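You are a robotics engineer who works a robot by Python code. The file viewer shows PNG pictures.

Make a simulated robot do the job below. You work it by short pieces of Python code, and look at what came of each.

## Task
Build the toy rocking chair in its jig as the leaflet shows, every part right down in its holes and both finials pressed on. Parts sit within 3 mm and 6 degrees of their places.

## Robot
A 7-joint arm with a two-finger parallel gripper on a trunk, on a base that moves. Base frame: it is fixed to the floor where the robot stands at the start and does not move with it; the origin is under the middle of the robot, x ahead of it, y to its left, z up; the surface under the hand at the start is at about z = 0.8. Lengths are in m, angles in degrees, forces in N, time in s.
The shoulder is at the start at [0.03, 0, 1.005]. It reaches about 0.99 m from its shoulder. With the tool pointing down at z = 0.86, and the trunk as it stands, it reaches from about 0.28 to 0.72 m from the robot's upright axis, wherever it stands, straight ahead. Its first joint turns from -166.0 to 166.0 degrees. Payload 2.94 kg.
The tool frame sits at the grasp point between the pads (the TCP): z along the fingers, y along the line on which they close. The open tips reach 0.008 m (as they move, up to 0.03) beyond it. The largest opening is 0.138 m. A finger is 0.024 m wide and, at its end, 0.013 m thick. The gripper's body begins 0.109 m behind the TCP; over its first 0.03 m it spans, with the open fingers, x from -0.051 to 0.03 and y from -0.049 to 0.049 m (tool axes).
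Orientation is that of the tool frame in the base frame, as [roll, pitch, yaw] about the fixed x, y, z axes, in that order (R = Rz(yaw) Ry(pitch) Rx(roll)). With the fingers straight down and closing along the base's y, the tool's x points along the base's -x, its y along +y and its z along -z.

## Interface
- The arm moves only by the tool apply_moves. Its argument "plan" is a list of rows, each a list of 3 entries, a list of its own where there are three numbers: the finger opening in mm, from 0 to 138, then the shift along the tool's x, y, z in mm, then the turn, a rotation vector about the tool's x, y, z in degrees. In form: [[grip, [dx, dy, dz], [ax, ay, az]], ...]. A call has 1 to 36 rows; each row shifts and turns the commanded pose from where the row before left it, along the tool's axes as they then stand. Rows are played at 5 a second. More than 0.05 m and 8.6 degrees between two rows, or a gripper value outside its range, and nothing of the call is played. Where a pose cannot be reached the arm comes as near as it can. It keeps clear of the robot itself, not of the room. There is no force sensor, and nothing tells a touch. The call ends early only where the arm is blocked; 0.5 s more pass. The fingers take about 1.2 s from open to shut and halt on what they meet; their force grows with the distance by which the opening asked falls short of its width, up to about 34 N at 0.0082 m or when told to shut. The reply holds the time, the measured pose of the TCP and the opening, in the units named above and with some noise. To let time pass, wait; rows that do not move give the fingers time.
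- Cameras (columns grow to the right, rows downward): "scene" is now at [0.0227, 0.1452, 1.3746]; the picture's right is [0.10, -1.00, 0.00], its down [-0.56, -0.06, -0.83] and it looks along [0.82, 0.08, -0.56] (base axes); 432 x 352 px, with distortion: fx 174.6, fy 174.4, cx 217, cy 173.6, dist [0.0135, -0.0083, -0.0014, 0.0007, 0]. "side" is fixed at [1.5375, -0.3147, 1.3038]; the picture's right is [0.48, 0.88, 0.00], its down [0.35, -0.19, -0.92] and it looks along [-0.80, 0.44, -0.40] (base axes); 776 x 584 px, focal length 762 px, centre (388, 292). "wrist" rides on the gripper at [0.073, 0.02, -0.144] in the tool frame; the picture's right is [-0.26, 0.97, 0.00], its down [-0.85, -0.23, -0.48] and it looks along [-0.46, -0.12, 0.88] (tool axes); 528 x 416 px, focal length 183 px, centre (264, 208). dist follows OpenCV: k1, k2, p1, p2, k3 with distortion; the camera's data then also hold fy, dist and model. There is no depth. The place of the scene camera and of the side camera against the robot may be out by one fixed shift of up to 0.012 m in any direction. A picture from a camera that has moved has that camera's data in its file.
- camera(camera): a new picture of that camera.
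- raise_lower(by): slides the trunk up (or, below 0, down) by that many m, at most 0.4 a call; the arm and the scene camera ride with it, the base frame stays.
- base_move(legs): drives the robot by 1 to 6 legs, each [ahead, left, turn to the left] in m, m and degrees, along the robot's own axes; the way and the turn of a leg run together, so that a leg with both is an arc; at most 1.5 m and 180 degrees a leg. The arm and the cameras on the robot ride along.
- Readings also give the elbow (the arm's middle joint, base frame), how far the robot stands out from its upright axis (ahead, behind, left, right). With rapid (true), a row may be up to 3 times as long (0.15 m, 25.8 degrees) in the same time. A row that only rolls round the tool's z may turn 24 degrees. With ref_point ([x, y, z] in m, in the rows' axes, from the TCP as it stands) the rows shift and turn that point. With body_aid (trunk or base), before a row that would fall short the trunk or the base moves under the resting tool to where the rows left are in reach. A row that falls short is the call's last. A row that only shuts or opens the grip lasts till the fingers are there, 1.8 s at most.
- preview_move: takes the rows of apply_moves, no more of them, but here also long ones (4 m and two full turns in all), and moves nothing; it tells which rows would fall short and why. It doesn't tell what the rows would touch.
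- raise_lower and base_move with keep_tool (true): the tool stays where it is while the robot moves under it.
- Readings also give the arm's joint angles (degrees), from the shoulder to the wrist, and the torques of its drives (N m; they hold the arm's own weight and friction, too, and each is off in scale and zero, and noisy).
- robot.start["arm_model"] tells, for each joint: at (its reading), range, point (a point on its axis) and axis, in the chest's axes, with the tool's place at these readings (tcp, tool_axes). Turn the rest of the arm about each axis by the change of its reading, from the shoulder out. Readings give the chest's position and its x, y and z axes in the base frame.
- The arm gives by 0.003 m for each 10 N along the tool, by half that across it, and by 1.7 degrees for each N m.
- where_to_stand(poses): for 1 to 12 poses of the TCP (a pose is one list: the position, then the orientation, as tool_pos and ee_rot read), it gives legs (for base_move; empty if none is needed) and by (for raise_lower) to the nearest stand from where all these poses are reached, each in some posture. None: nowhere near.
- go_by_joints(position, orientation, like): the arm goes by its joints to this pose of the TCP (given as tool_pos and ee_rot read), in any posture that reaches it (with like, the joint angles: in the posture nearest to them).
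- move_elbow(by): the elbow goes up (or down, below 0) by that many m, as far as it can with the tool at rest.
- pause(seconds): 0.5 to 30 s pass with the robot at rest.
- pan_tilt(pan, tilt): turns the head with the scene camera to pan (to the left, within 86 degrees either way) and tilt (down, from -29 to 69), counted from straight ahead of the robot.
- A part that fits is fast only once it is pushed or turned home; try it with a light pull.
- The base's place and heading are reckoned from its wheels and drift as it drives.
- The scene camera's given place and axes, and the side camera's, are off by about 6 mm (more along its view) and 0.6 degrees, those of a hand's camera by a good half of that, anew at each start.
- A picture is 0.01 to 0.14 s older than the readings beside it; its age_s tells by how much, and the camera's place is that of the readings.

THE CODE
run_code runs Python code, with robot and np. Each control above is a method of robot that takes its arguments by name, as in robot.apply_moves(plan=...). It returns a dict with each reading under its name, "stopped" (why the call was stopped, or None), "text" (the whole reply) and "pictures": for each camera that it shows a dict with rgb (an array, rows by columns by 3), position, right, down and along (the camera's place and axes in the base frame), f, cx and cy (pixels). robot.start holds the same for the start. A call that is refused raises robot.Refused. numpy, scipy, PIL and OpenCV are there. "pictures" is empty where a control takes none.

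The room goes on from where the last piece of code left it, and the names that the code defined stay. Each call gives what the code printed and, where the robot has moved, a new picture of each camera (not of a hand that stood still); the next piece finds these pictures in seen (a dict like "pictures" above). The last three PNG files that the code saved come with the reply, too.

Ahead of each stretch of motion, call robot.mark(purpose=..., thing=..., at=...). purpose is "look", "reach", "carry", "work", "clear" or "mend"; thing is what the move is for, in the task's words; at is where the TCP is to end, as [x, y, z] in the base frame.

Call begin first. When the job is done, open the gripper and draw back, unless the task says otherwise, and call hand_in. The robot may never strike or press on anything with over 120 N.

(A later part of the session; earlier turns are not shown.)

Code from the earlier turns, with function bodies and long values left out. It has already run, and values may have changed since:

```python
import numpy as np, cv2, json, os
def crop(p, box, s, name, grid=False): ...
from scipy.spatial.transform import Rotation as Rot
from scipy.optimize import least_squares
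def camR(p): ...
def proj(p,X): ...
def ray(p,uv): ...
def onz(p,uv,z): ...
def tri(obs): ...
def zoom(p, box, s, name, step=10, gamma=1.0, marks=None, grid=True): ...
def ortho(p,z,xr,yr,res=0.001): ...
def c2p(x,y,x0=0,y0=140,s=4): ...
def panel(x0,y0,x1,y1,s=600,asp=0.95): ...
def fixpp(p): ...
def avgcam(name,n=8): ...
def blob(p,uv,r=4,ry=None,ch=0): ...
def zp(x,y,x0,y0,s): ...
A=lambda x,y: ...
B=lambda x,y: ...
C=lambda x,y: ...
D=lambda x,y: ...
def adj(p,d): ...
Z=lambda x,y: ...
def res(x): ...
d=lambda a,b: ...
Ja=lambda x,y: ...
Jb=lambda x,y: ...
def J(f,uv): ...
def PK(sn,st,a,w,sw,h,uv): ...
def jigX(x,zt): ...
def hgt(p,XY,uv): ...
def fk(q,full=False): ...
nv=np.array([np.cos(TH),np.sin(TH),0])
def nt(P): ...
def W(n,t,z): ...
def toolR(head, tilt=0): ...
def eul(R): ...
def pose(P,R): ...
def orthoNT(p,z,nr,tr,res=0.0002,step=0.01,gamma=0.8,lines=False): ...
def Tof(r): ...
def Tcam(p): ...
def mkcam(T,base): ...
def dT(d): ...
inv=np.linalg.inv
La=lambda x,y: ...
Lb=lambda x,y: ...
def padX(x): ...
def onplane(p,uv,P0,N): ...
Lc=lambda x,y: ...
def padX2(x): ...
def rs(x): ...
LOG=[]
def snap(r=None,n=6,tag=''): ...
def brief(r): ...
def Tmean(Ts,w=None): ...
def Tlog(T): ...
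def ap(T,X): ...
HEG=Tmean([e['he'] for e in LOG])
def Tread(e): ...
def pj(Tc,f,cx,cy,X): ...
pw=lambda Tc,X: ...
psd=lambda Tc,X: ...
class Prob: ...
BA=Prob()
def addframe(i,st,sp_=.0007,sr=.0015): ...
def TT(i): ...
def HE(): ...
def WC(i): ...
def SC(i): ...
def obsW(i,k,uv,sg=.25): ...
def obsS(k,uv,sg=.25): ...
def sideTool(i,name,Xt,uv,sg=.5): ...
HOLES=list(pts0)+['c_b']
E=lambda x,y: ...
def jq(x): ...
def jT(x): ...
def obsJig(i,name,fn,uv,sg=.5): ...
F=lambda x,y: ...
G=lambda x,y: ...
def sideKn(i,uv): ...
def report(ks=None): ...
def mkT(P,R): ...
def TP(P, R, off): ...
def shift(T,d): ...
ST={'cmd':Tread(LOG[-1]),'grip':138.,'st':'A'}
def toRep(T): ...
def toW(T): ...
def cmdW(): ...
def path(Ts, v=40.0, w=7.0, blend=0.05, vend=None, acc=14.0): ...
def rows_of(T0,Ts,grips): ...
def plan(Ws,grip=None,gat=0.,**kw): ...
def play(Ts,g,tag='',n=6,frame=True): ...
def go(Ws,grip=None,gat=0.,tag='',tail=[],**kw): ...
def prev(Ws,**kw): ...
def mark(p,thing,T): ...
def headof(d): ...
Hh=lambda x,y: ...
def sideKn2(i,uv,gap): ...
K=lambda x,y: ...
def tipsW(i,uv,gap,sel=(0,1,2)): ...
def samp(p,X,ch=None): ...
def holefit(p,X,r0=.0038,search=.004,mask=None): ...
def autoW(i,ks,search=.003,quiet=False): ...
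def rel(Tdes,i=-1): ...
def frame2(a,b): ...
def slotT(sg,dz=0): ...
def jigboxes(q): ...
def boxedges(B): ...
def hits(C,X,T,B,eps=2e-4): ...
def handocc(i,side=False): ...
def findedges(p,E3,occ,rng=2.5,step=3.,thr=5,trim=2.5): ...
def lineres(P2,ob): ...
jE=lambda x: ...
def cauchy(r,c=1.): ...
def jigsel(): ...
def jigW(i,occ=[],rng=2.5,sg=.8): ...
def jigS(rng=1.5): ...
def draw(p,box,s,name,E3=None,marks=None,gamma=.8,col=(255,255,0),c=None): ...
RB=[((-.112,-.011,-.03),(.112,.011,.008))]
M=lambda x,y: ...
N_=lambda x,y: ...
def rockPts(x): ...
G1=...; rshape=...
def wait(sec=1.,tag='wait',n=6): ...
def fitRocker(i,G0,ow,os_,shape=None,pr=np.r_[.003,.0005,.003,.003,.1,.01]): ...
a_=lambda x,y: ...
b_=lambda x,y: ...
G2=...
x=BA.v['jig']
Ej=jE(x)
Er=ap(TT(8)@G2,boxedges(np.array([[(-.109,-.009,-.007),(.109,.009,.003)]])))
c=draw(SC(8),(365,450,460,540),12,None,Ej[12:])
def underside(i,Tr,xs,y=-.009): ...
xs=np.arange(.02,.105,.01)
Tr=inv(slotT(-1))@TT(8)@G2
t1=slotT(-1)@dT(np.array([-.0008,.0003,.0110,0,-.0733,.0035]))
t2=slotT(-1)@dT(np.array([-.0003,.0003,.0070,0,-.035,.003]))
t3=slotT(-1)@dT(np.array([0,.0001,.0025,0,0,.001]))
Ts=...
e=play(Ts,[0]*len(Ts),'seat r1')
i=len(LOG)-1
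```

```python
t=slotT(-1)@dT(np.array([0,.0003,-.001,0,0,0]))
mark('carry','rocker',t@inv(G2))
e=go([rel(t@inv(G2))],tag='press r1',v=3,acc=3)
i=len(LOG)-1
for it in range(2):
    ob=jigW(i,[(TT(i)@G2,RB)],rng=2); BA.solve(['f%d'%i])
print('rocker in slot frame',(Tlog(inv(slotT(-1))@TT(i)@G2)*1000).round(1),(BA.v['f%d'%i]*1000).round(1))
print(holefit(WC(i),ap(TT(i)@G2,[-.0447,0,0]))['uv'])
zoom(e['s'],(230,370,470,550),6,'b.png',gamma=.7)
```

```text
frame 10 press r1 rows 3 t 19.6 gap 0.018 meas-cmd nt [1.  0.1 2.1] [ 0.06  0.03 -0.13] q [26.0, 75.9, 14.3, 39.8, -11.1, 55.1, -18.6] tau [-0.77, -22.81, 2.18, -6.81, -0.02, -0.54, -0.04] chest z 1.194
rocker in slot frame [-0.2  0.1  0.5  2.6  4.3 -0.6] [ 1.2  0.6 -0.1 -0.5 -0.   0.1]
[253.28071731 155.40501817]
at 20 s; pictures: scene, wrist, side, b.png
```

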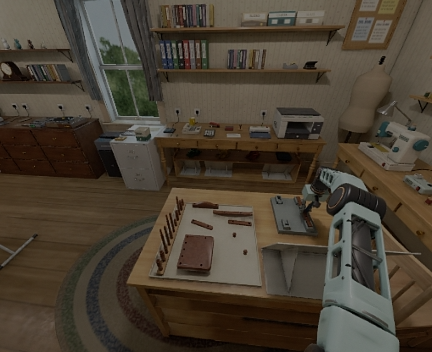

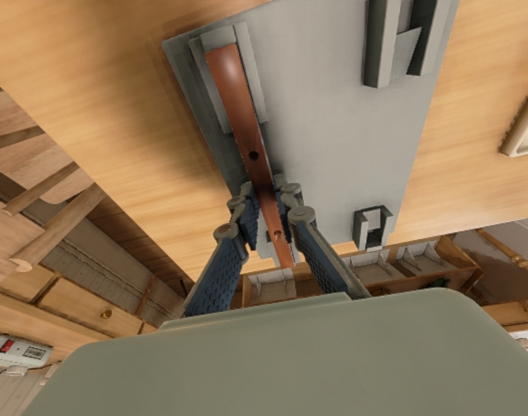

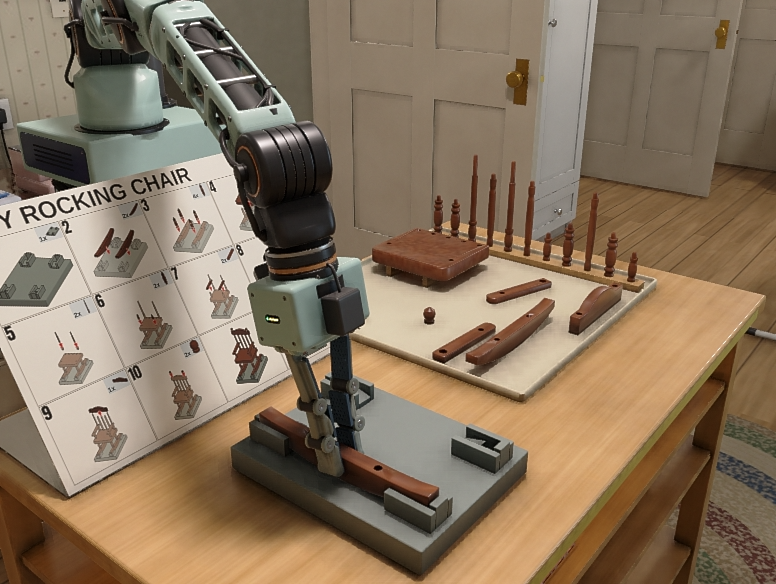

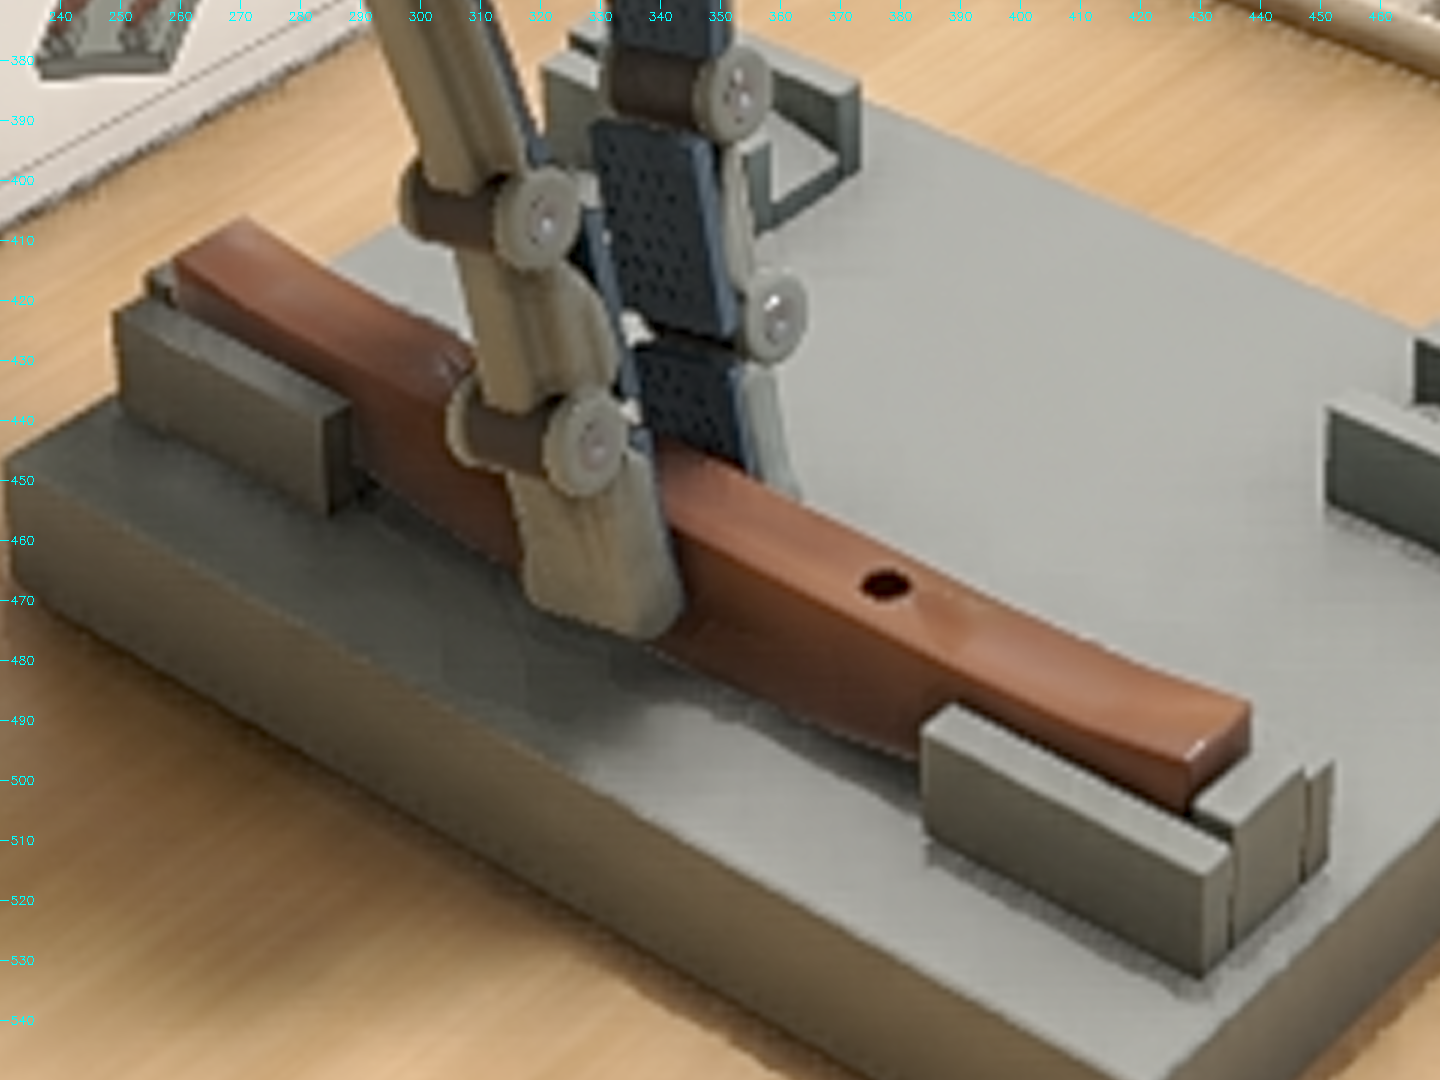

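```python
def errs(js):
    for j in js:
        Ta=TT(j); Tc=toW(LOG[j]['cmd']); print(j,LOG[j]['tag'],(nt(Ta[:3,3]-Tc[:3,3])*1000).round(1),nt(Rot.from_matrix(Ta[:3,:3]@Tc[:3,:3].T).as_rotvec(degrees=True)).round(2),LOG[j]['r']['joint angles'])
BA.solve(); errs(range(3,11))
c2=(BA.v['r2a']+BA.v['r2b'])/2; h2=headof(BA.v['r2b']-BA.v['r2a']); print(nt(c2),h2)
Tg=TP(c2-[0,0,.018],toolR(h2,13),[0,0,.029]); Tpre=shift(Tg,[0,0,.045]); T0_=cmdW()
mark('clear','rocker',shift(T0_,[0,0,.06]))
robot.apply_moves(plan=[[34,[0,0,0],[0,0,0]]]); ST['grip']=34
mark('reach','rocker',Tg)
e=go([shift(T0_,[0,0,.075]),shift(Tpre,[0,0,.04]),Tpre],tag='pre r2',w=8)
i=len(LOG)-1
zoom(e['w'],(100,0,528,330),3.3,'a.png',marks=proj(WC(i),[BA.v[k] for k in HOLES]))
zoom(e['s'],(230,370,470,550),6,'b.png',gamma=.7)
```

```text
3 pre r1 [1.  0.4 0.8] [ 0.01  0.08 -0.11] [-27.0, 37.2, -3.9, 118.2, -17.0, 11.5, 39.5]
4 grip r1 [ 0.2 -1.   1.7] [ 0.11  0.12 -0.18] [-28.8, 44.7, -6.3, 116.8, -16.8, 5.2, 40.5]
5 hover r1 [ 0.9  0.8 -2. ] [-0.1  -0.18  0.25] [28.1, 68.2, 15.3, 52.7, -11.0, 46.3, -17.9]
6 mouth r1 [ 0.9  0.1 -1.1] [-0.21 -0.34 -0.01] [28.1, 69.8, 15.1, 50.8, -10.9, 46.6, -17.9]
7 wait [ 0.8  0.1 -1.2] [-0.21 -0.35 -0.03] [28.1, 69.8, 15.1, 50.9, -10.9, 46.6, -17.9]
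8 down r1 [ 0.3 -0.2  8.4] [-0.09 -0.95  0.08] [28.3, 70.7, 15.3, 50.7, -10.8, 45.6, -18.5]
9 seat r1 [0.3 0.9 0.2] [-0.06 -0.22 -0.1 ] [26.1, 75.1, 14.4, 41.0, -11.2, 54.5, -18.4]
10 press r1 [0.1 0.7 1.7] [ 0.08  0.02 -0.14] [26.0, 75.9, 14.3, 39.8, -11.1, 55.1, -18.6]
[ 0.84322339 -0.03288207  0.83291331] 114.99120525295723
frame 11 pre r2 rows 17 t 24.1 gap 0.0338 meas-cmd nt [ 1.2 -0.1 -1.5] [ 0.18 -0.01  0.08] q [7.5, 74.0, 35.3, 47.6, -23.2, 63.4, -77.9] tau [-0.49, -24.3, 4.78, -5.72, 0.3, -0.23, 0.08] chest z 1.1935
at 24 s; pictures: scene, wrist, side, a.png, b.png
```

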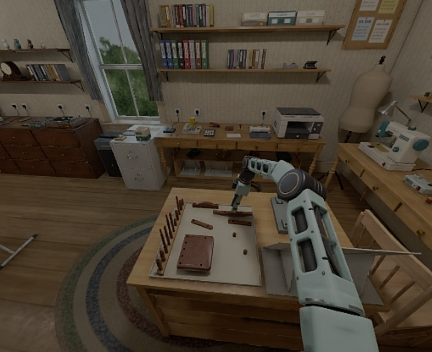

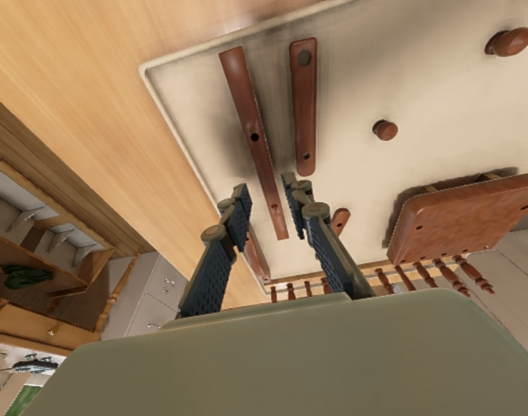

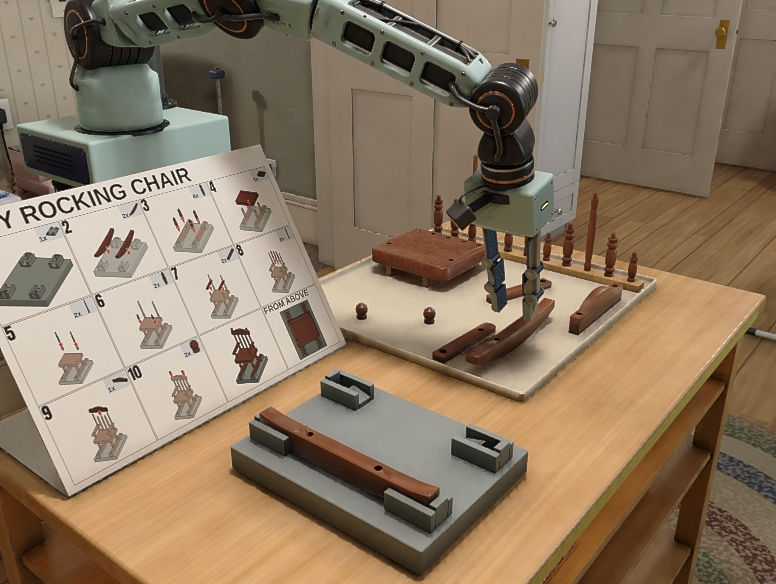

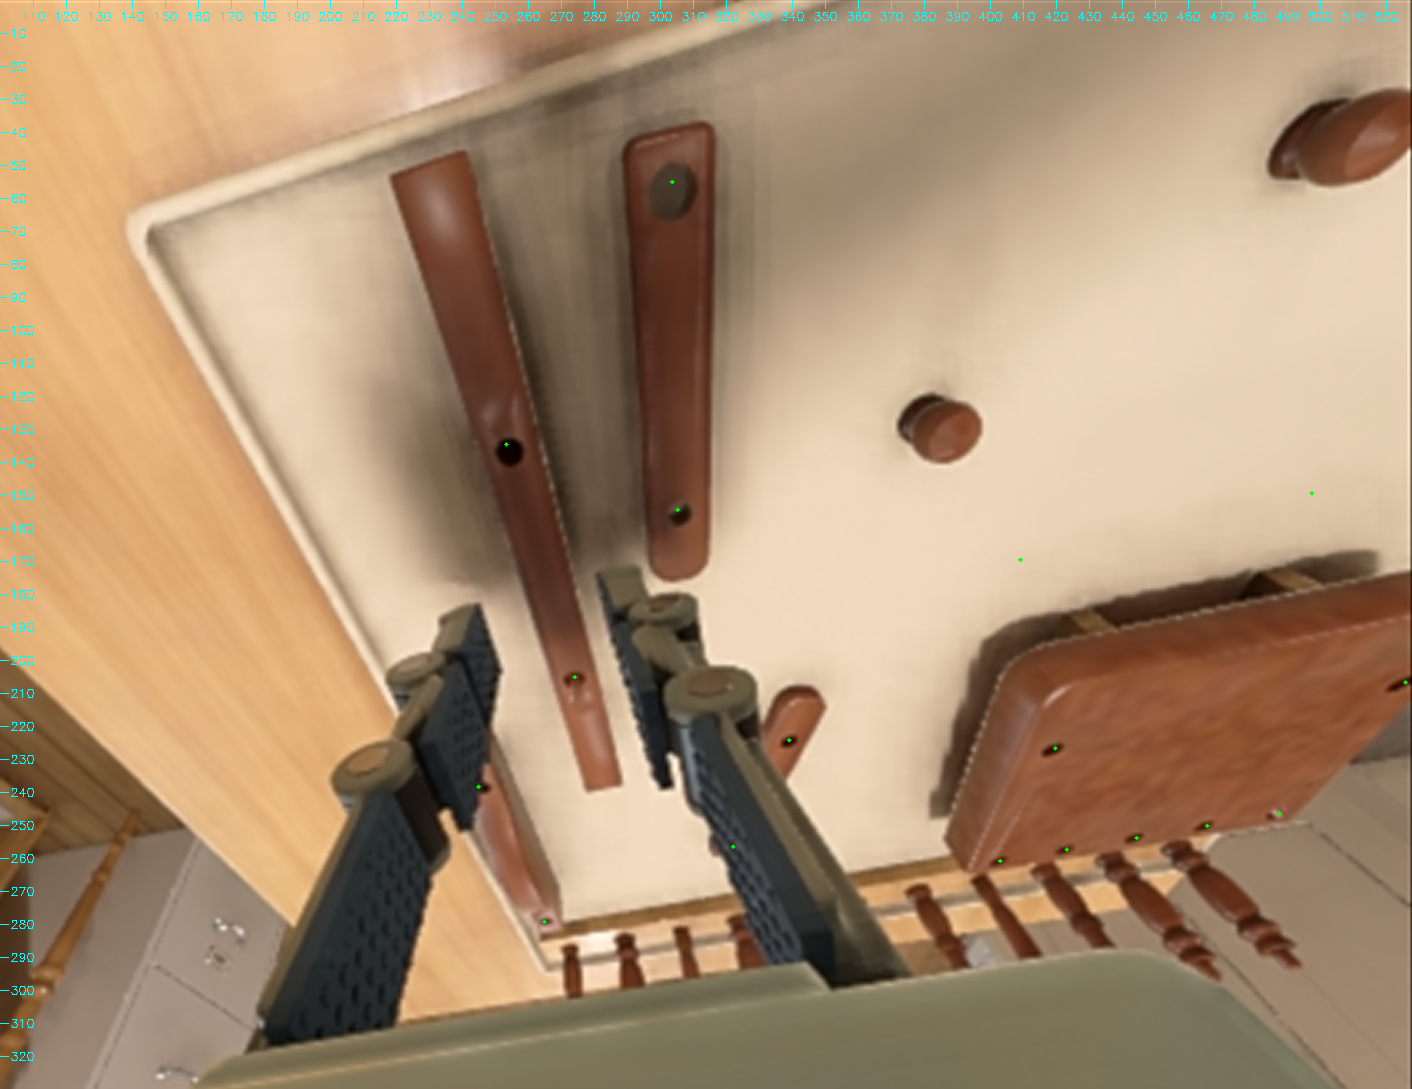

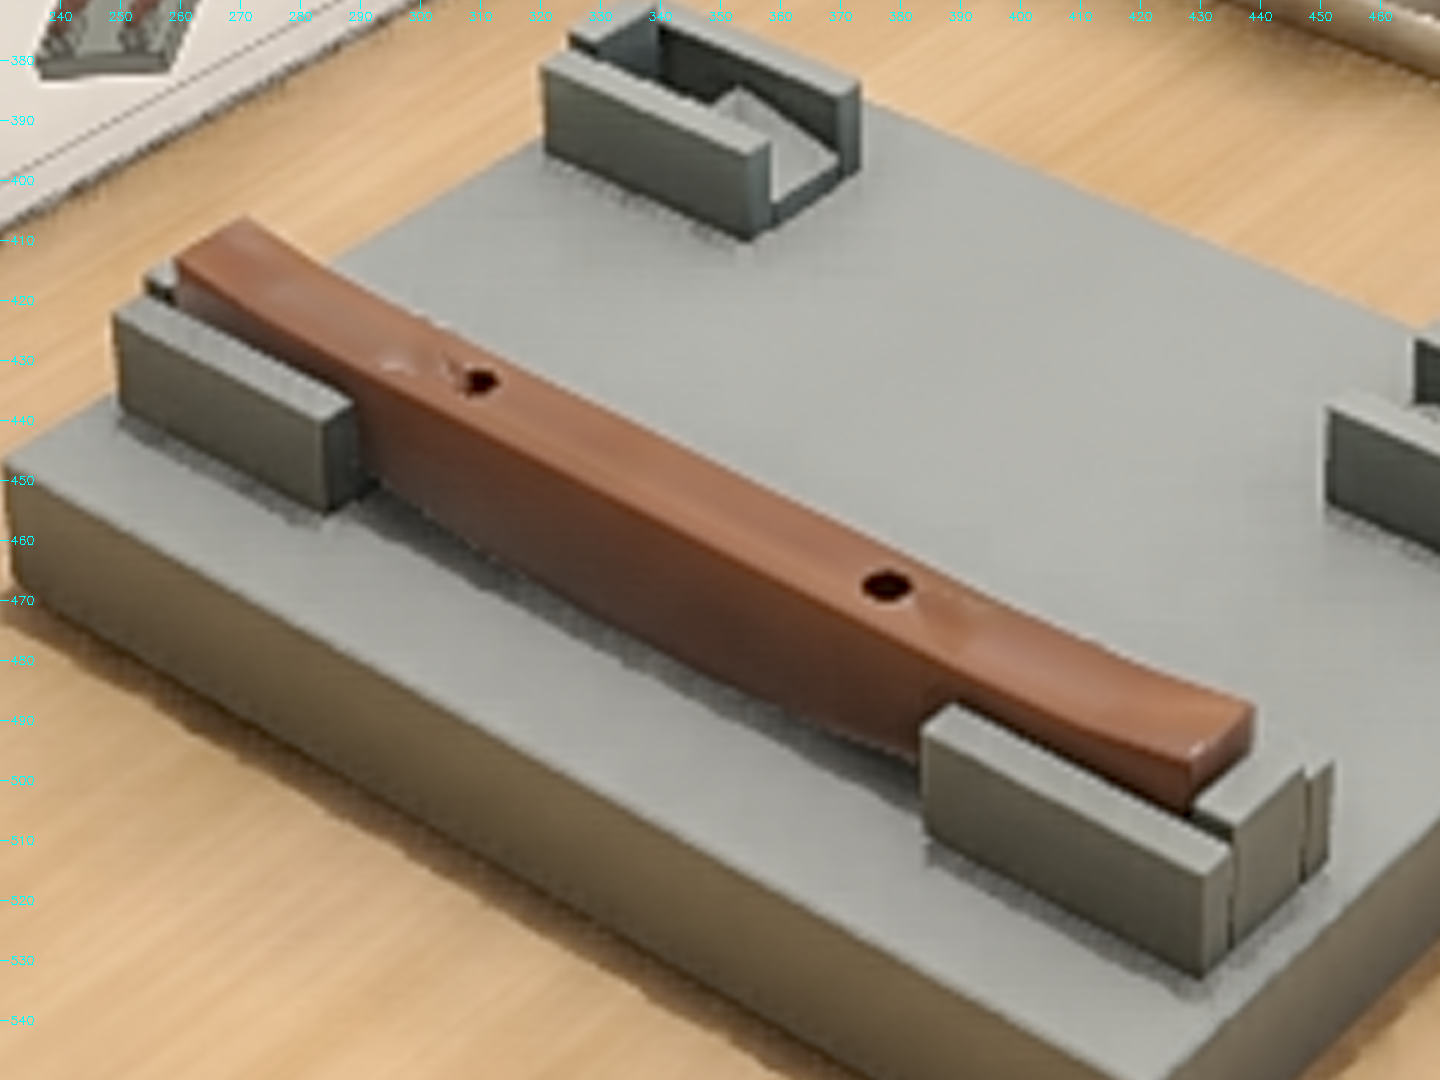

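```python
autoW(11,['r2a','a2s','a1s','s_armF'])
O=lambda x,y:zp(x,y,100,0,3.3)
for k,u in dict(a2b=O(673,190),r2b=O(574,680)).items(): obsW(11,k,u,.5)
for k in ('s_b4','s_b3','s_b2','s_b1'): obsW(11,k,blob(LOG[11]['w'],proj(WC(11),BA.v[k]),3,2),.4)
print(BA.solve(),BA.worst(5)); report(HOLES); errs([11])
c2=(BA.v['r2a']+BA.v['r2b'])/2; h2=headof(BA.v['r2b']-BA.v['r2a']); print(nt(c2),h2)
Tg=TP(c2-[0,0,.018],toolR(h2,13),[0,0,.029])
e=go([shift(Tg,-W(.0006,0,0))],tail=[0],tag='grip r2',v=25,vend=8)
i=len(LOG)-1
zoom(e['w'],(150,0,400,300),4,'a.png',marks=proj(WC(i),[BA.v[k] for k in HOLES]))
```

```text
11 r2a [-0.4  2.3] d 7.6 rms 0.05 36
11 a2s [-1.   2.4] d 6.9 rms 0.09 36
11 a1s [-0.   1.1] d 7.1 rms 0.11 36
11 s_armF [0.9 0.9] d 7.4 rms 0.06 36
501.7697884613 [(3.6, 'pad0'), (3.3, ('st', 2, 'tips')), (3.0, 'jigS'), (2.3, ('kn', 6)), (2.1, ('kn', 4))]
HE [  67.6   16.  -139.4] [-2.5  2.   8.  -0.5  1.2 -3.3] [0.2 0.5 0.8 0.8 0.9 0.7]
side [14.4  0.1  8.1 -1.7 -6.3 -1.9] stS [-2.4  0.1  0.   0.4  0.2  6.4] pad [ 11.5  11.3   7.1 -26.9 -32.6 -65.8  70.2]
jig [ 875.2 -361.6  801.8] 23.27 {'L': 124.7, 'W': 94.4, 'H': 26.8, 's': 55.1, 'wi': 9.8, 'wo': 17.2, 'a0': 65.5, 'a1': 118.2, 'hw': 20.7, 'e0': 111.1, 'he': 24.6, 'we': 9.1, 'zt': 801.8} [0.4 0.3 1.  1. ]
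s_armN [527.5  87.  849.7]
s_armF [655.1  89.5 849.4]
s_b0 [525.9 173.8 849.7]
s_b1 [557.8 174.3 849.8]
s_b2 [589.7 174.8 849.8]
s_b3 [621.7 175.8 849.5]
s_b4 [653.4 176.  849.7]
r1a [594.6  -0.9 833.3]
r1b [6.843e+02 8.000e-01 8.339e+02]
r2a [844.6 -77.2 833.2]
r2b [841.8  12.5 833.4]
a1s [750.7  93.  816.4]
a1b [777.6 175.5 816.5]
a2s [794.4 -36.6 816.5]
a2b [ 790.4 -123.7  816.2]
c_a [894.3  64.4 833.5]
c_b [892.1 192.7 833.3]
11 pre r2 [ 1.4 -1.6 -1.4] [0.22 0.03 0.09] [7.5, 74.0, 35.3, 47.6, -23.2, 63.4, -77.9]
[ 0.84319926 -0.03236234  0.83331422] 114.63927760321396
frame 12 grip r2 rows 5 t 26.1 gap 0.0183 meas-cmd nt [ 1.1  1.  -1.3] [ 0.23  0.15 -0.05] q [6.6, 78.4, 34.3, 45.7, -23.5, 60.7, -78.3] tau [-0.93, -23.78, 4.81, -5.95, 0.38, -0.07, 0.03] chest z 1.1934
at 26 s; pictures: scene, wrist, side, a.png
```

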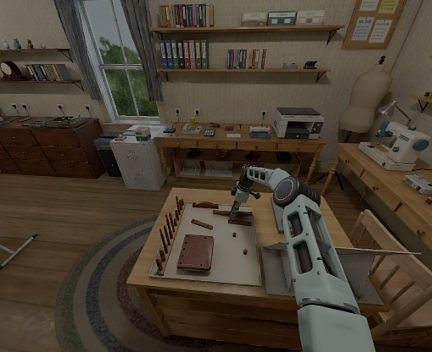

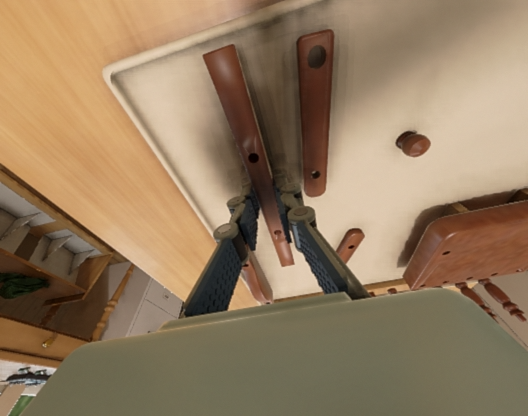

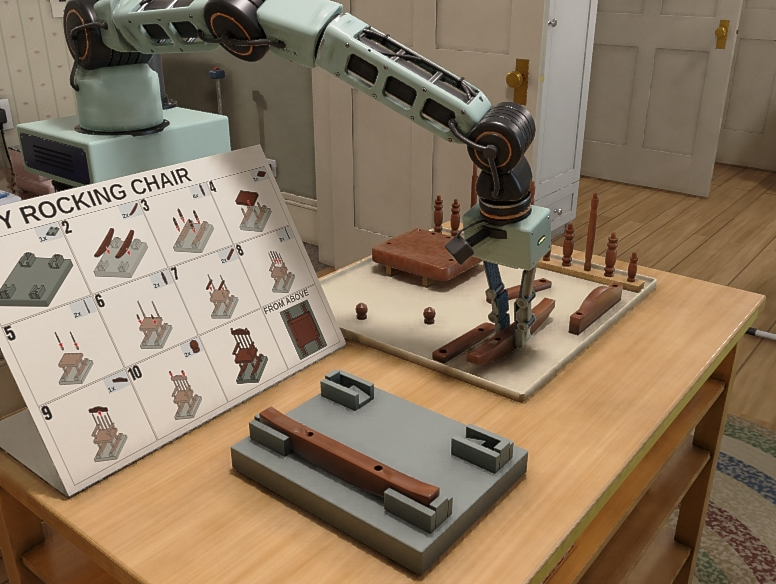

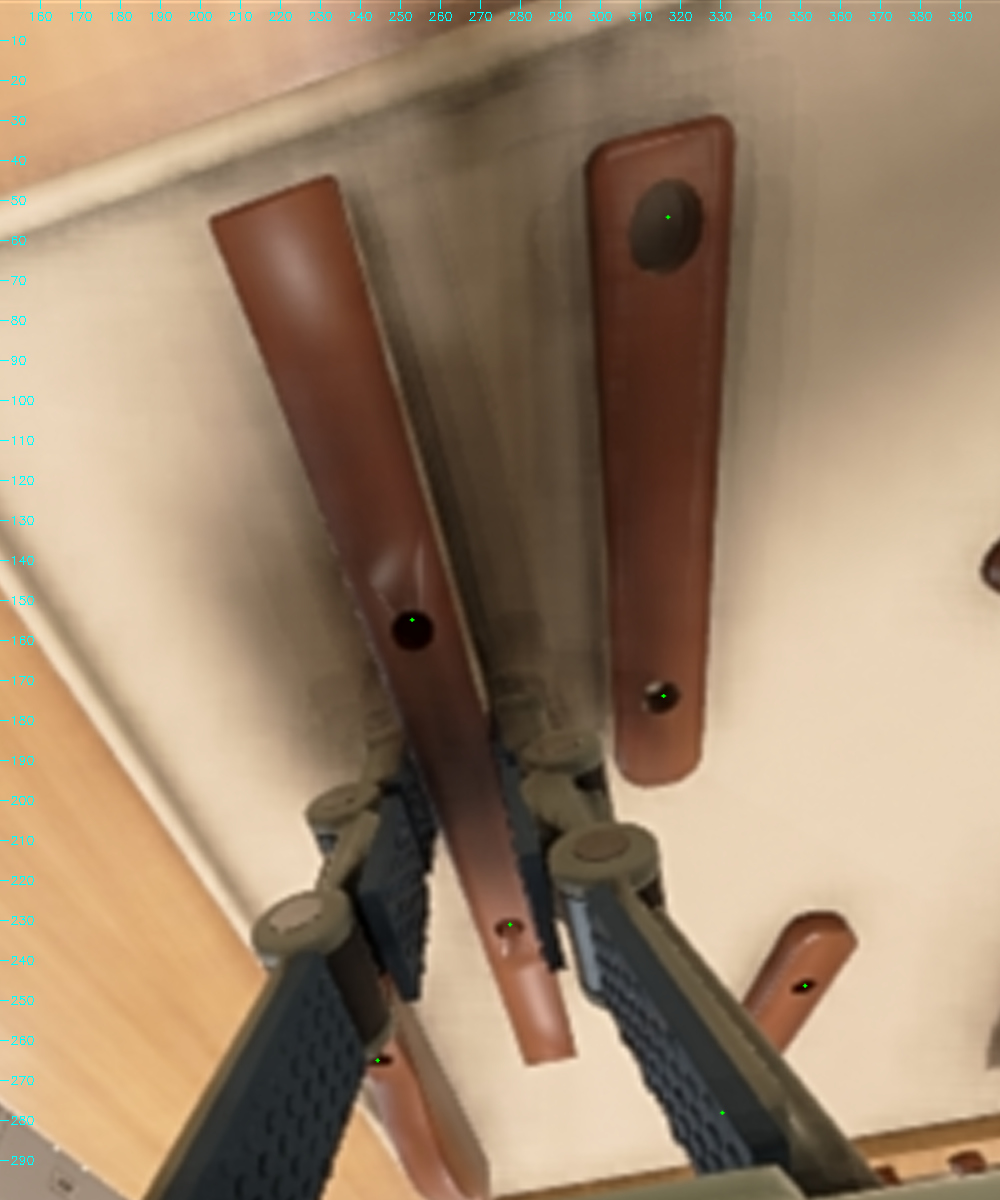

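```python
autoW(12,['a1s','s_armF'],quiet=True); Q=lambda x,y:zp(x,y,150,0,4)
obsW(12,'a2b',Q(666,226),.6); obsW(12,'a2s',Q(661,696),.4)
BA.solve(); errs([12])
G_=inv(TT(12))@frame2(BA.v['r2a'].copy(),BA.v['r2b'].copy())
ha=holefit(WC(12),BA.v['r2a'])
ow=dict(ha=ha['uv'],hb=Q(509,928),mm=Q(210,218),mp=Q(335,174),pm=Q(526,1066),pp=Q(578,1057))
G1,_=fitRocker(12,G_,ow,{},rshape,pr=np.r_[.003,.0005,.001,.003,.005,.01]); print(G1.round(4))
Tp=slotT(1)@inv(G1); T0_=cmdW()
mark('carry','rocker',Tp)
e=go([shift(T0_,[0,0,.095]),shift(Tp,W(-.0006,0,.085)),shift(Tp,W(-.0006,0,.025))],tag='hover r2',blend=.04,w=8,vend=9)
i=len(LOG)-1
for it in range(3):
    ob=jigW(i,[(TT(i)@G1,RB),(slotT(-1),RB)],rng=3 if it==0 else 2); BA.solve(['f%d'%i])
print(BA.solve(),'rocker in slot frame',(Tlog(inv(slotT(1))@TT(i)@G1)*1000).round(1),(BA.v['f%d'%i]*1000).round(1)); errs([i])
zoom(e['w'],(0,0,400,300),3.6,'a.png',gamma=.8,marks=ob[:,1:])
zoom(e['s'],(300,330,540,510),6,'b.png',gamma=.7)
```

```text
12 grip r2 [ 0.8  0.5 -1.1] [ 0.21  0.15 -0.03] [6.6, 78.4, 34.3, 45.7, -23.5, 60.7, -78.3]
fit [ 1.500e+00 -1.000e-01 -3.000e-01  0.000e+00 -2.600e+00 -9.000e-01
  4.470e+01  1.091e+02  3.200e+00  1.030e+01] [ 0.9 -0.3 -0.  -0.  -1.7  0.8  0.6 -0.3 -1.2  0.5  0.1 -0.3]
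[[-9.741e-01  2.000e-04 -2.261e-01 -5.400e-03]
 [-4.000e-04  1.000e+00  2.500e-03 -0.000e+00]
 [ 2.261e-01  2.500e-03 -9.741e-01  1.100e-02]
 [ 0.000e+00  0.000e+00  0.000e+00  1.000e+00]]
frame 13 hover r2 rows 19 t 30.3 gap 0.0183 meas-cmd nt [ 0.1 -0.1 -0.6] [ 0.05  0.04 -0.15] q [18.5, 64.1, 12.1, 60.8, -10.9, 43.4, -7.3] tau [-0.86, -22.9, 1.73, -7.0, 0.02, -0.58, 0.07] chest z 1.1942
537.9511858455056 rocker in slot frame [-1.1 -1.5 24.8 -0.2  0.9 -4.7] [ 0.5 -1.2 -0.3  1.4  0.2  1.4]
13 hover r2 [-0.4 -1.3 -0.4] [-0.01  0.05 -0.25] [18.5, 64.1, 12.1, 60.8, -10.9, 43.4, -7.3]
at 30 s; pictures: scene, wrist, side, a.png, b.png
```

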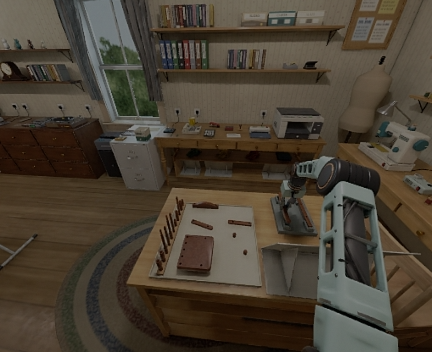

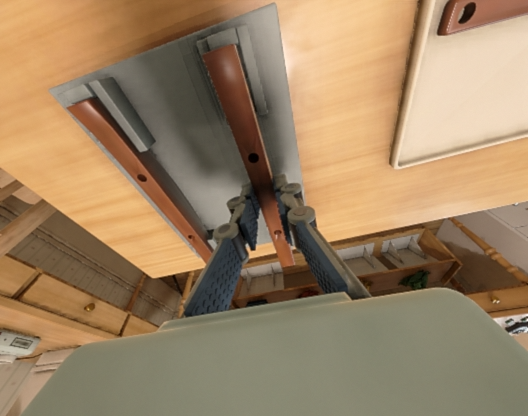

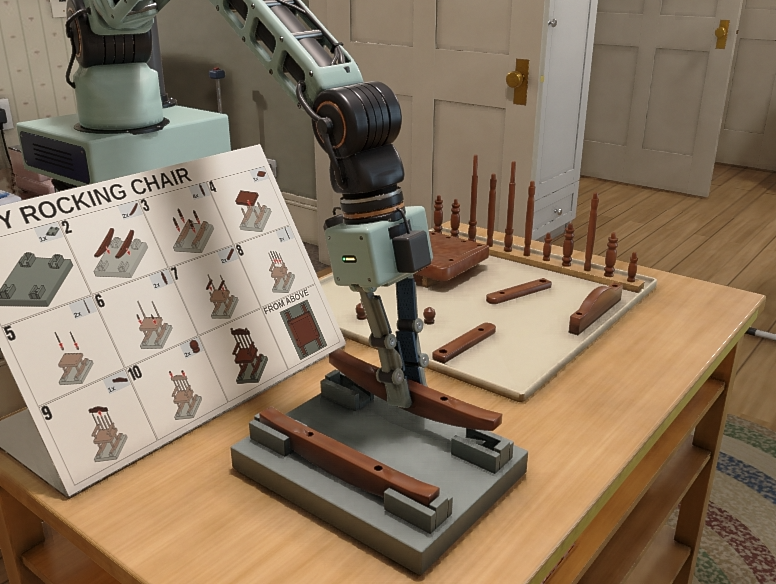

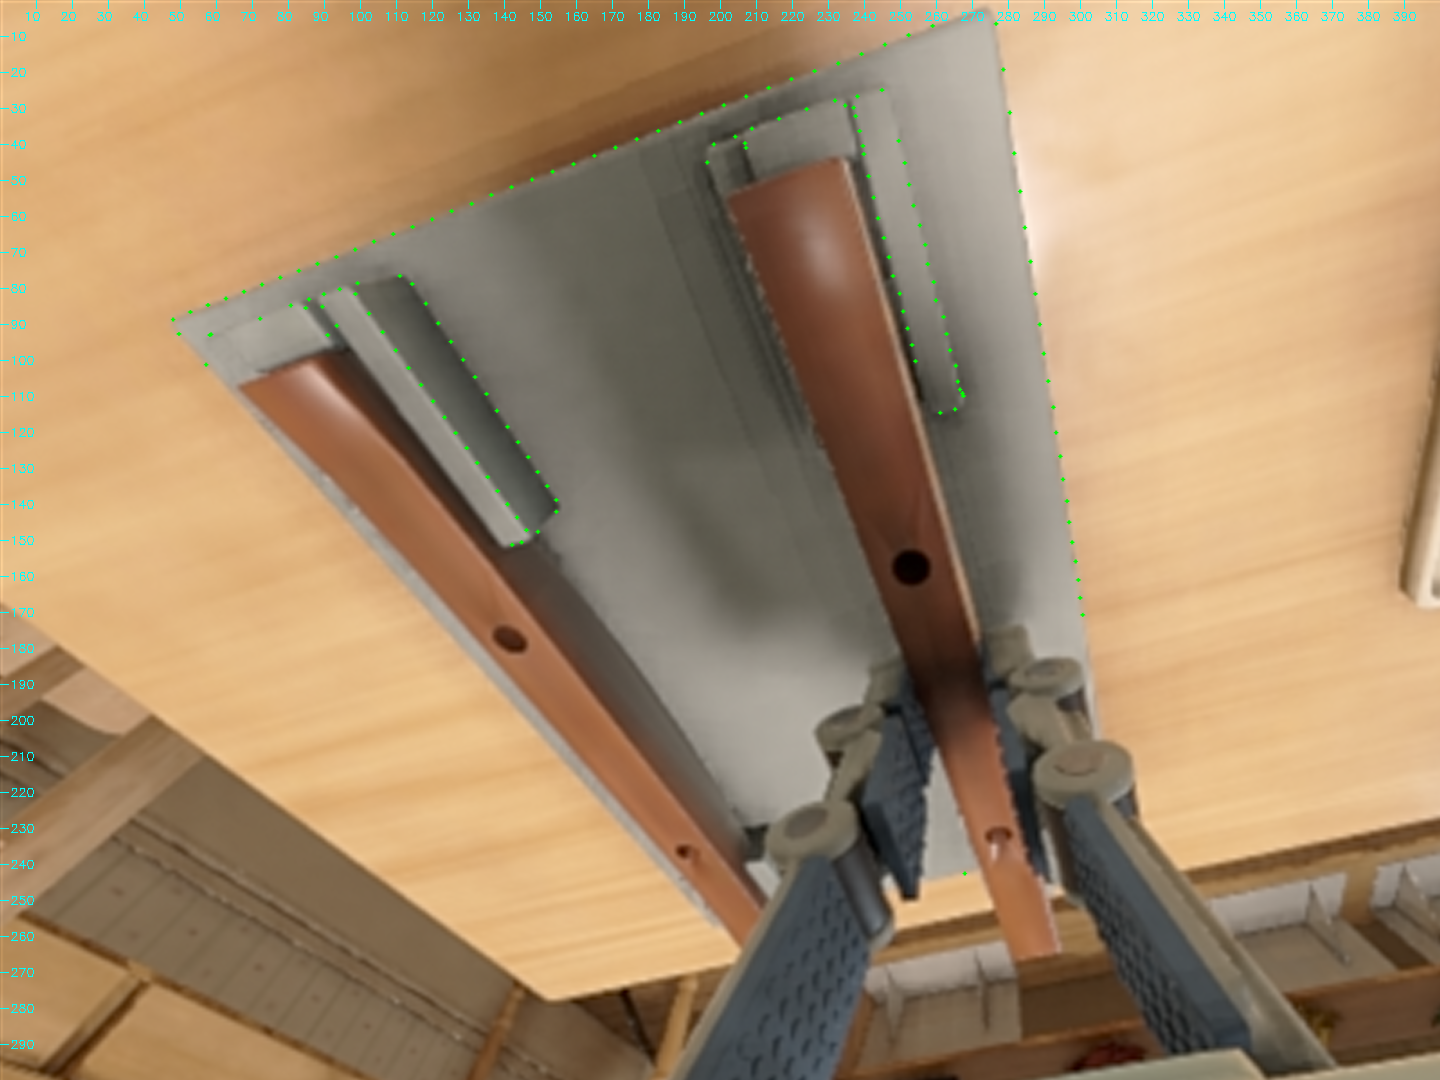

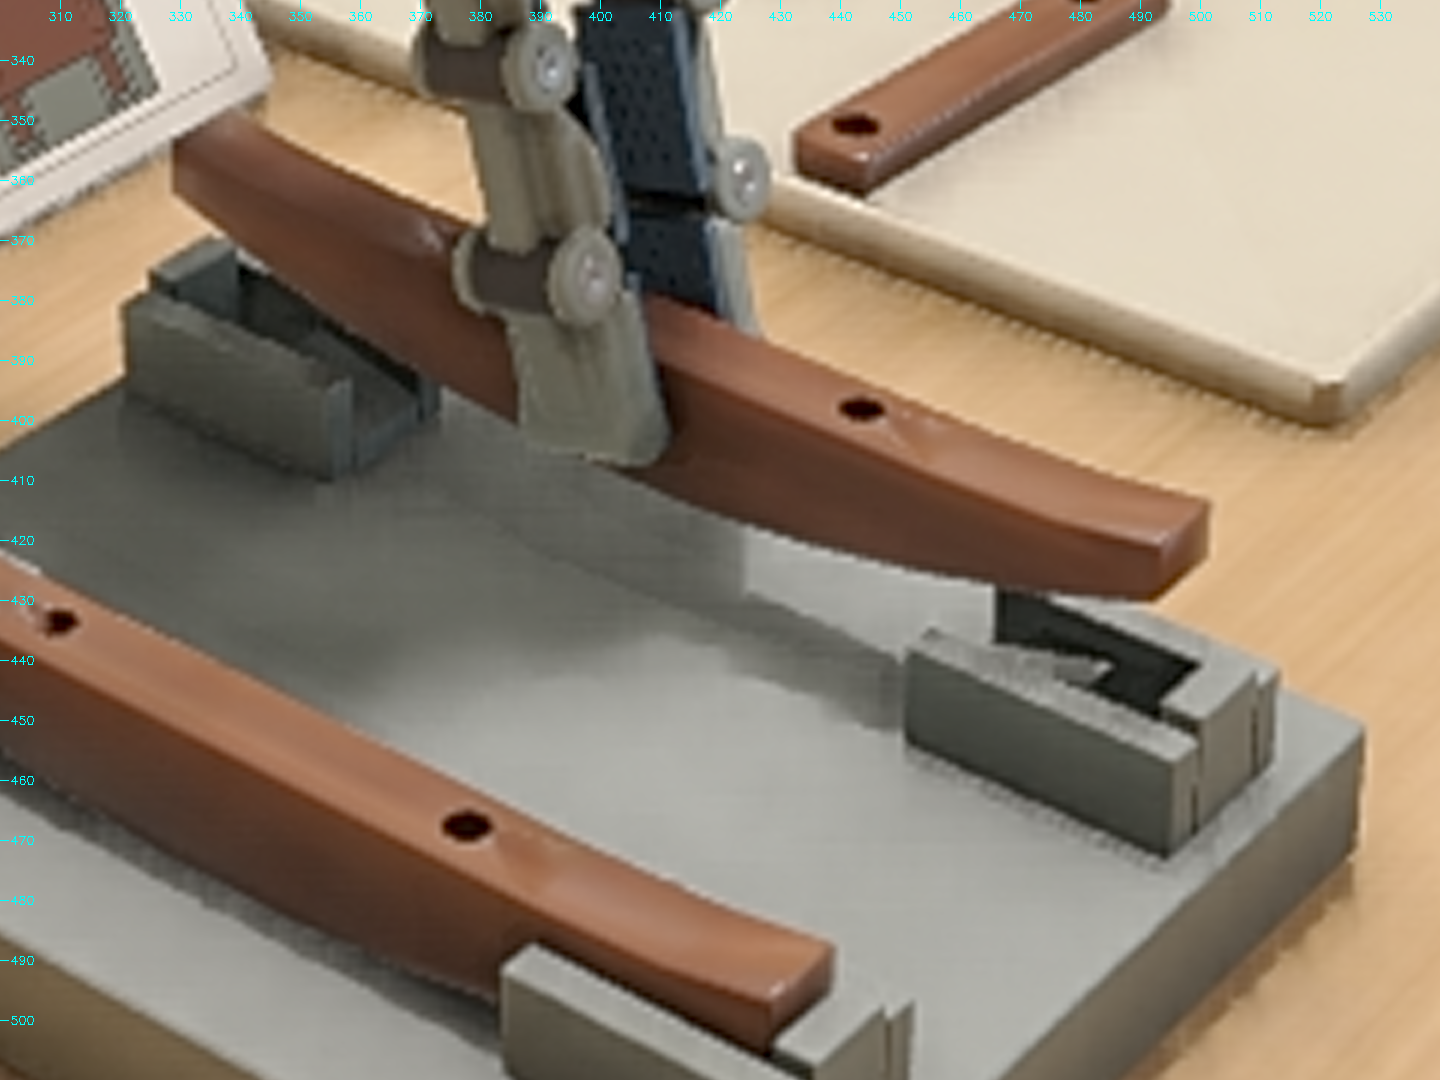

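```python
i=13; c_=lambda x,y:zp(x,y,300,330,6)
for k,sg in (('hRa',-1),('hRb',1)):
    BA.var(k,ap(slotT(-1,.0005),[sg*.045,0,0])); BA.add(('p',k),[k],lambda X,X0=BA.v[k].copy():(X-X0)/.005)
h=holefit(SC(11),BA.v['hRb']); obsS('hRb',h['uv']); h=holefit(SC(11),BA.v['hRa'],mask=lambda u:u@nv>-.3); obsS('hRa',h['uv'],.4)
autoW(13,['hRa']); obsW(13,'hRb',zp(685,851,0,0,3.6),.4)
BA.solve()
Tr=TT(i)@G1; hs=holefit(SC(i),ap(Tr,[.0447,0,0])); ow['ha']=holefit(WC(i),ap(Tr,[-.0447,0,0]))['uv']
G1,_=fitRocker(i,G1,ow,dict(hb=hs['uv'],pp=c_(1211,500),pm=c_(1160,545),pmb=c_(1157,600),mm=c_(173,148),mmb=c_(173,192)),rshape,pr=np.r_[.003,.0005,.002,.003,.01,.01])
print('rocker in slot frame',(Tlog(inv(slotT(1))@TT(i)@G1)*1000).round(1), [(ap(inv(slotT(-1)),BA.v[k])*1000).round(1) for k in ('hRa','hRb')])
e=go([rel(slotT(1,.0175)@inv(G1))],tag='mouth r2',v=4,acc=4)
i=len(LOG)-1
for it in range(2):
    ob=jigW(i,[(TT(i)@G1,RB),(slotT(-1),RB)],rng=2); autoW(i,['hRa'],quiet=True); BA.solve(['f%d'%i])
print(BA.solve(),'rocker in slot frame',(Tlog(inv(slotT(1))@TT(i)@G1)*1000).round(1)); errs([i])
h=holefit(SC(i),ap(TT(i)@G1,[.0447,0,0])); print('side check',(ap(inv(slotT(1)),h['X'])*1000).round(1))
```

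```text
13 hRa [-0.1 -0.2] d 7.9 rms 0.05 36
fit [  0.4  -0.   -0.6  -0.   -2.    0.8  44.8 109.4   3.2  10.3] [ 1.2 -0.3  0.2 -0.3 -1.3  1.3  0.5  0.2 -1.   0.5  0.3 -0.3 -0.2 -0.2
  0.4 -0.4 -1.3  0.2 -1.4 -0.3 -0.8 -0.3 -0.3  0.6]
rocker in slot frame [-0.7 -1.5 24.2 -0.3 -1.2 -3.8] [array([-45.1,  -0.3,   0.5]), array([44.5, -0.5,  0.3])]
frame 14 mouth r2 rows 3 t 31.2 gap 0.0183 meas-cmd nt [ 0.7  0.2 -2. ] [0.06 0.13 0.05] q [18.2, 65.2, 12.2, 60.0, -11.1, 43.3, -7.6] tau [-0.03, -23.56, 1.75, -7.46, -0.04, -0.54, 0.07] chest z 1.1942
578.9899212815423 rocker in slot frame [ 1.   1.1 17.2  0.   2.   4.1]
14 mouth r2 [ 0.6 -0.2 -0.7] [-0.02  0.16 -0.  ] [18.2, 65.2, 12.2, 60.0, -11.1, 43.3, -7.6]
side check [45.4  2.1 17.1]
at 31 s; pictures: scene, wrist, side
```

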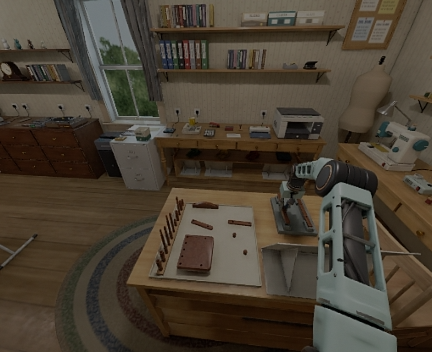

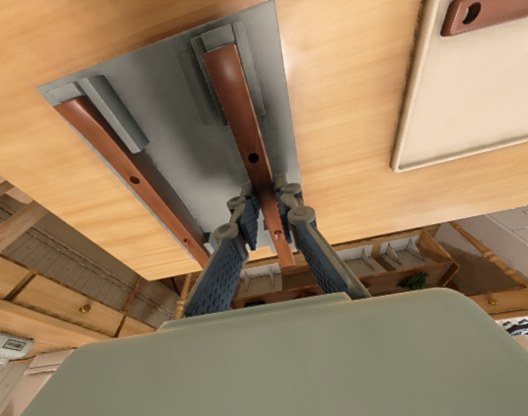

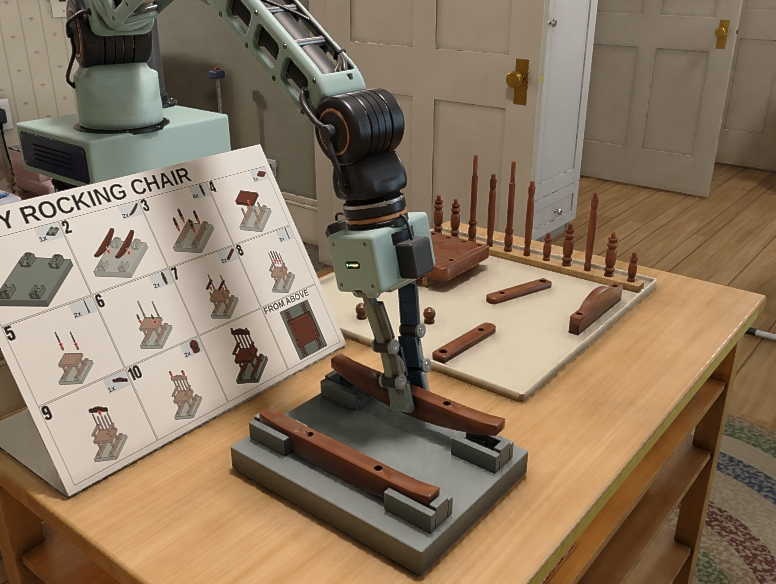

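```python
def chk2(i):
    for it in range(2):
        ob=jigW(i,[(TT(i)@G1,RB),(slotT(-1),RB)],rng=2); autoW(i,['hRa'],quiet=True); BA.solve(['f%d'%i])
    print('rocker in slot frame',(Tlog(inv(slotT(1))@TT(i)@G1)*1000).round(1)); errs([i])
    h=holefit(SC(i),ap(TT(i)@G1,[.0447,0,0])); print('side check',(ap(inv(slotT(1)),h['X'])*1000).round(1),'in hand',holefit(WC(i),ap(TT(i)@G1,[-.0447,0,0]))['uv']-ow['ha'])
e=go([rel(slotT(1,.0155)@dT(np.array([0,-.0002,0,0,0,0]))@inv(G1))],tag='mouth r2b',v=2,acc=2)
chk2(len(LOG)-1)
```

```text
frame 15 mouth r2b rows 2 t 31.8 gap 0.0183 meas-cmd nt [ 0.9 -1.  -0.9] [-0.03  0.22  0.31] q [18.4, 65.2, 12.2, 60.2, -11.0, 43.1, -7.8] tau [-0.27, -23.57, 2.54, -6.96, 0.11, -0.43, 0.04] chest z 1.1942
rocker in slot frame [ 0.2  0.8 15.1 -0.2  1.3  4.3]
15 mouth r2b [ 0.8  0.8 -1.1] [-0.03  0.24  0.24] [18.4, 65.2, 12.2, 60.2, -11.0, 43.1, -7.8]
side check [44.7  1.5 15.1] in hand [0.00697942 0.02305342]
at 32 s; pictures: scene, wrist, side
```

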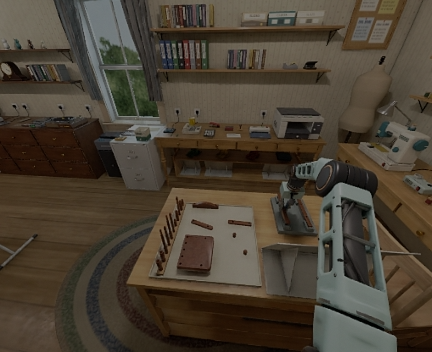

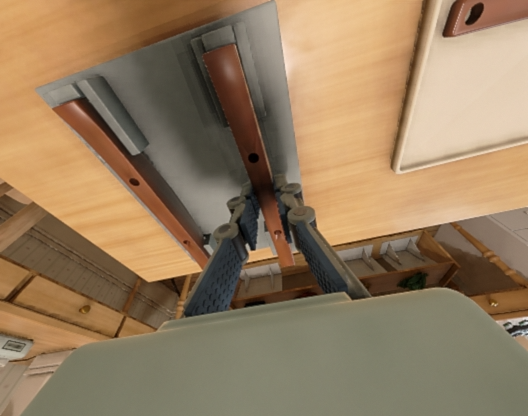

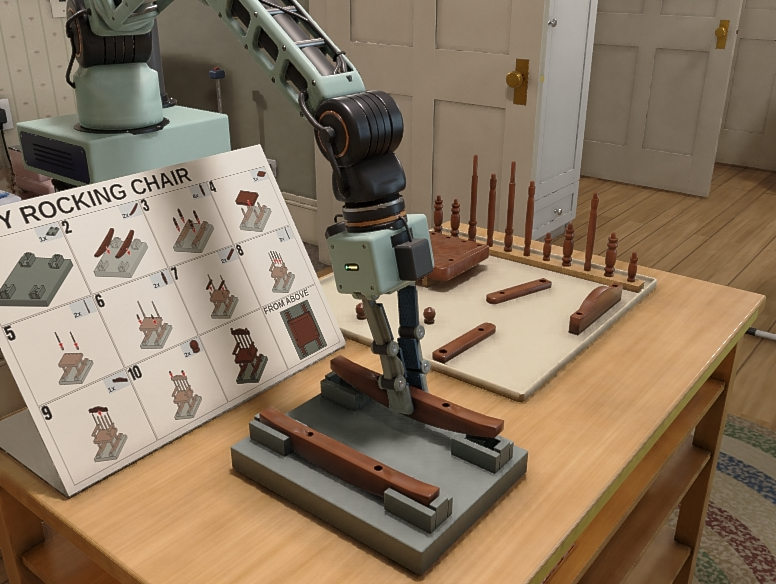

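```python
e=wait(1.5); chk2(len(LOG)-1)
for j in range(11,len(LOG)):
    E_=LOG[j]; a=Tof(E_['r']); b=Tcam(E_['w'])@inv(HEG); c=E_['cmd']
    print(j,(nt(a[:3,3]-c[:3,3])*1000).round(1),(nt(b[:3,3]-c[:3,3])*1000).round(1),nt(Rot.from_matrix(a[:3,:3]@c[:3,:3].T).as_rotvec(degrees=True)).round(2),nt(Rot.from_matrix(b[:3,:3]@c[:3,:3].T).as_rotvec(degrees=True)).round(2),E_['r']['chest position'],E_['r']['robot x, y, heading'])
```

```text
frame 16 wait t 33.3 gap 0.0183 meas-cmd nt [ 0.3 -1.  -0.7] [0.03 0.23 0.33] q [18.4, 65.1, 12.2, 60.3, -11.0, 43.0, -7.7] tau [-0.76, -23.88, 2.38, -6.99, 0.04, -0.47, -0.04]
rocker in slot frame [-0.4 -0.1 14.9  0.9  1.   4.3]
16 wait [ 0.2 -0.1 -1.3] [0.03 0.22 0.24] [18.4, 65.1, 12.2, 60.3, -11.0, 43.0, -7.7]
side check [44.4  0.4 14.8] in hand [-0.00580616  0.00168855]
11 [ 0.9 -0.3 -1.8] [ 1.5  0.1 -1.3] [0.2  0.01 0.01] [ 0.16 -0.04  0.15] [0.1987, -0.1008, 1.1935] [0.1979, -0.102, 22.8]
12 [ 1.7  0.9 -1.2] [ 0.4  1.1 -1.3] [ 0.19  0.2  -0.09] [ 0.26  0.11 -0.  ] [0.1987, -0.1008, 1.1934] [0.1979, -0.102, 22.8]
13 [ 0.5 -0.4 -0.3] [-0.2  0.3 -0.9] [ 0.15  0.07 -0.23] [-0.05  0.01 -0.07] [0.1984, -0.101, 1.1942] [0.1979, -0.102, 22.8]
14 [ 0.1  1.  -2.1] [ 1.3 -0.7 -1.9] [0.03 0.2  0.03] [0.08 0.06 0.08] [0.1984, -0.1009, 1.1942] [0.1979, -0.102, 22.8]
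15 [ 0.9 -0.4 -0.1] [ 1.  -1.5 -1.7] [0.03 0.31 0.26] [-0.09  0.13  0.37] [0.1984, -0.101, 1.1942] [0.1979, -0.102, 22.8]
16 [ 0.1 -0.7 -0.1] [ 0.4 -1.3 -1.2] [0.03 0.31 0.26] [0.03 0.14 0.4 ] [0.1984, -0.101, 1.1942] [0.1979, -0.102, 22.8]
at 33 s; pictures: scene, wrist, side
```

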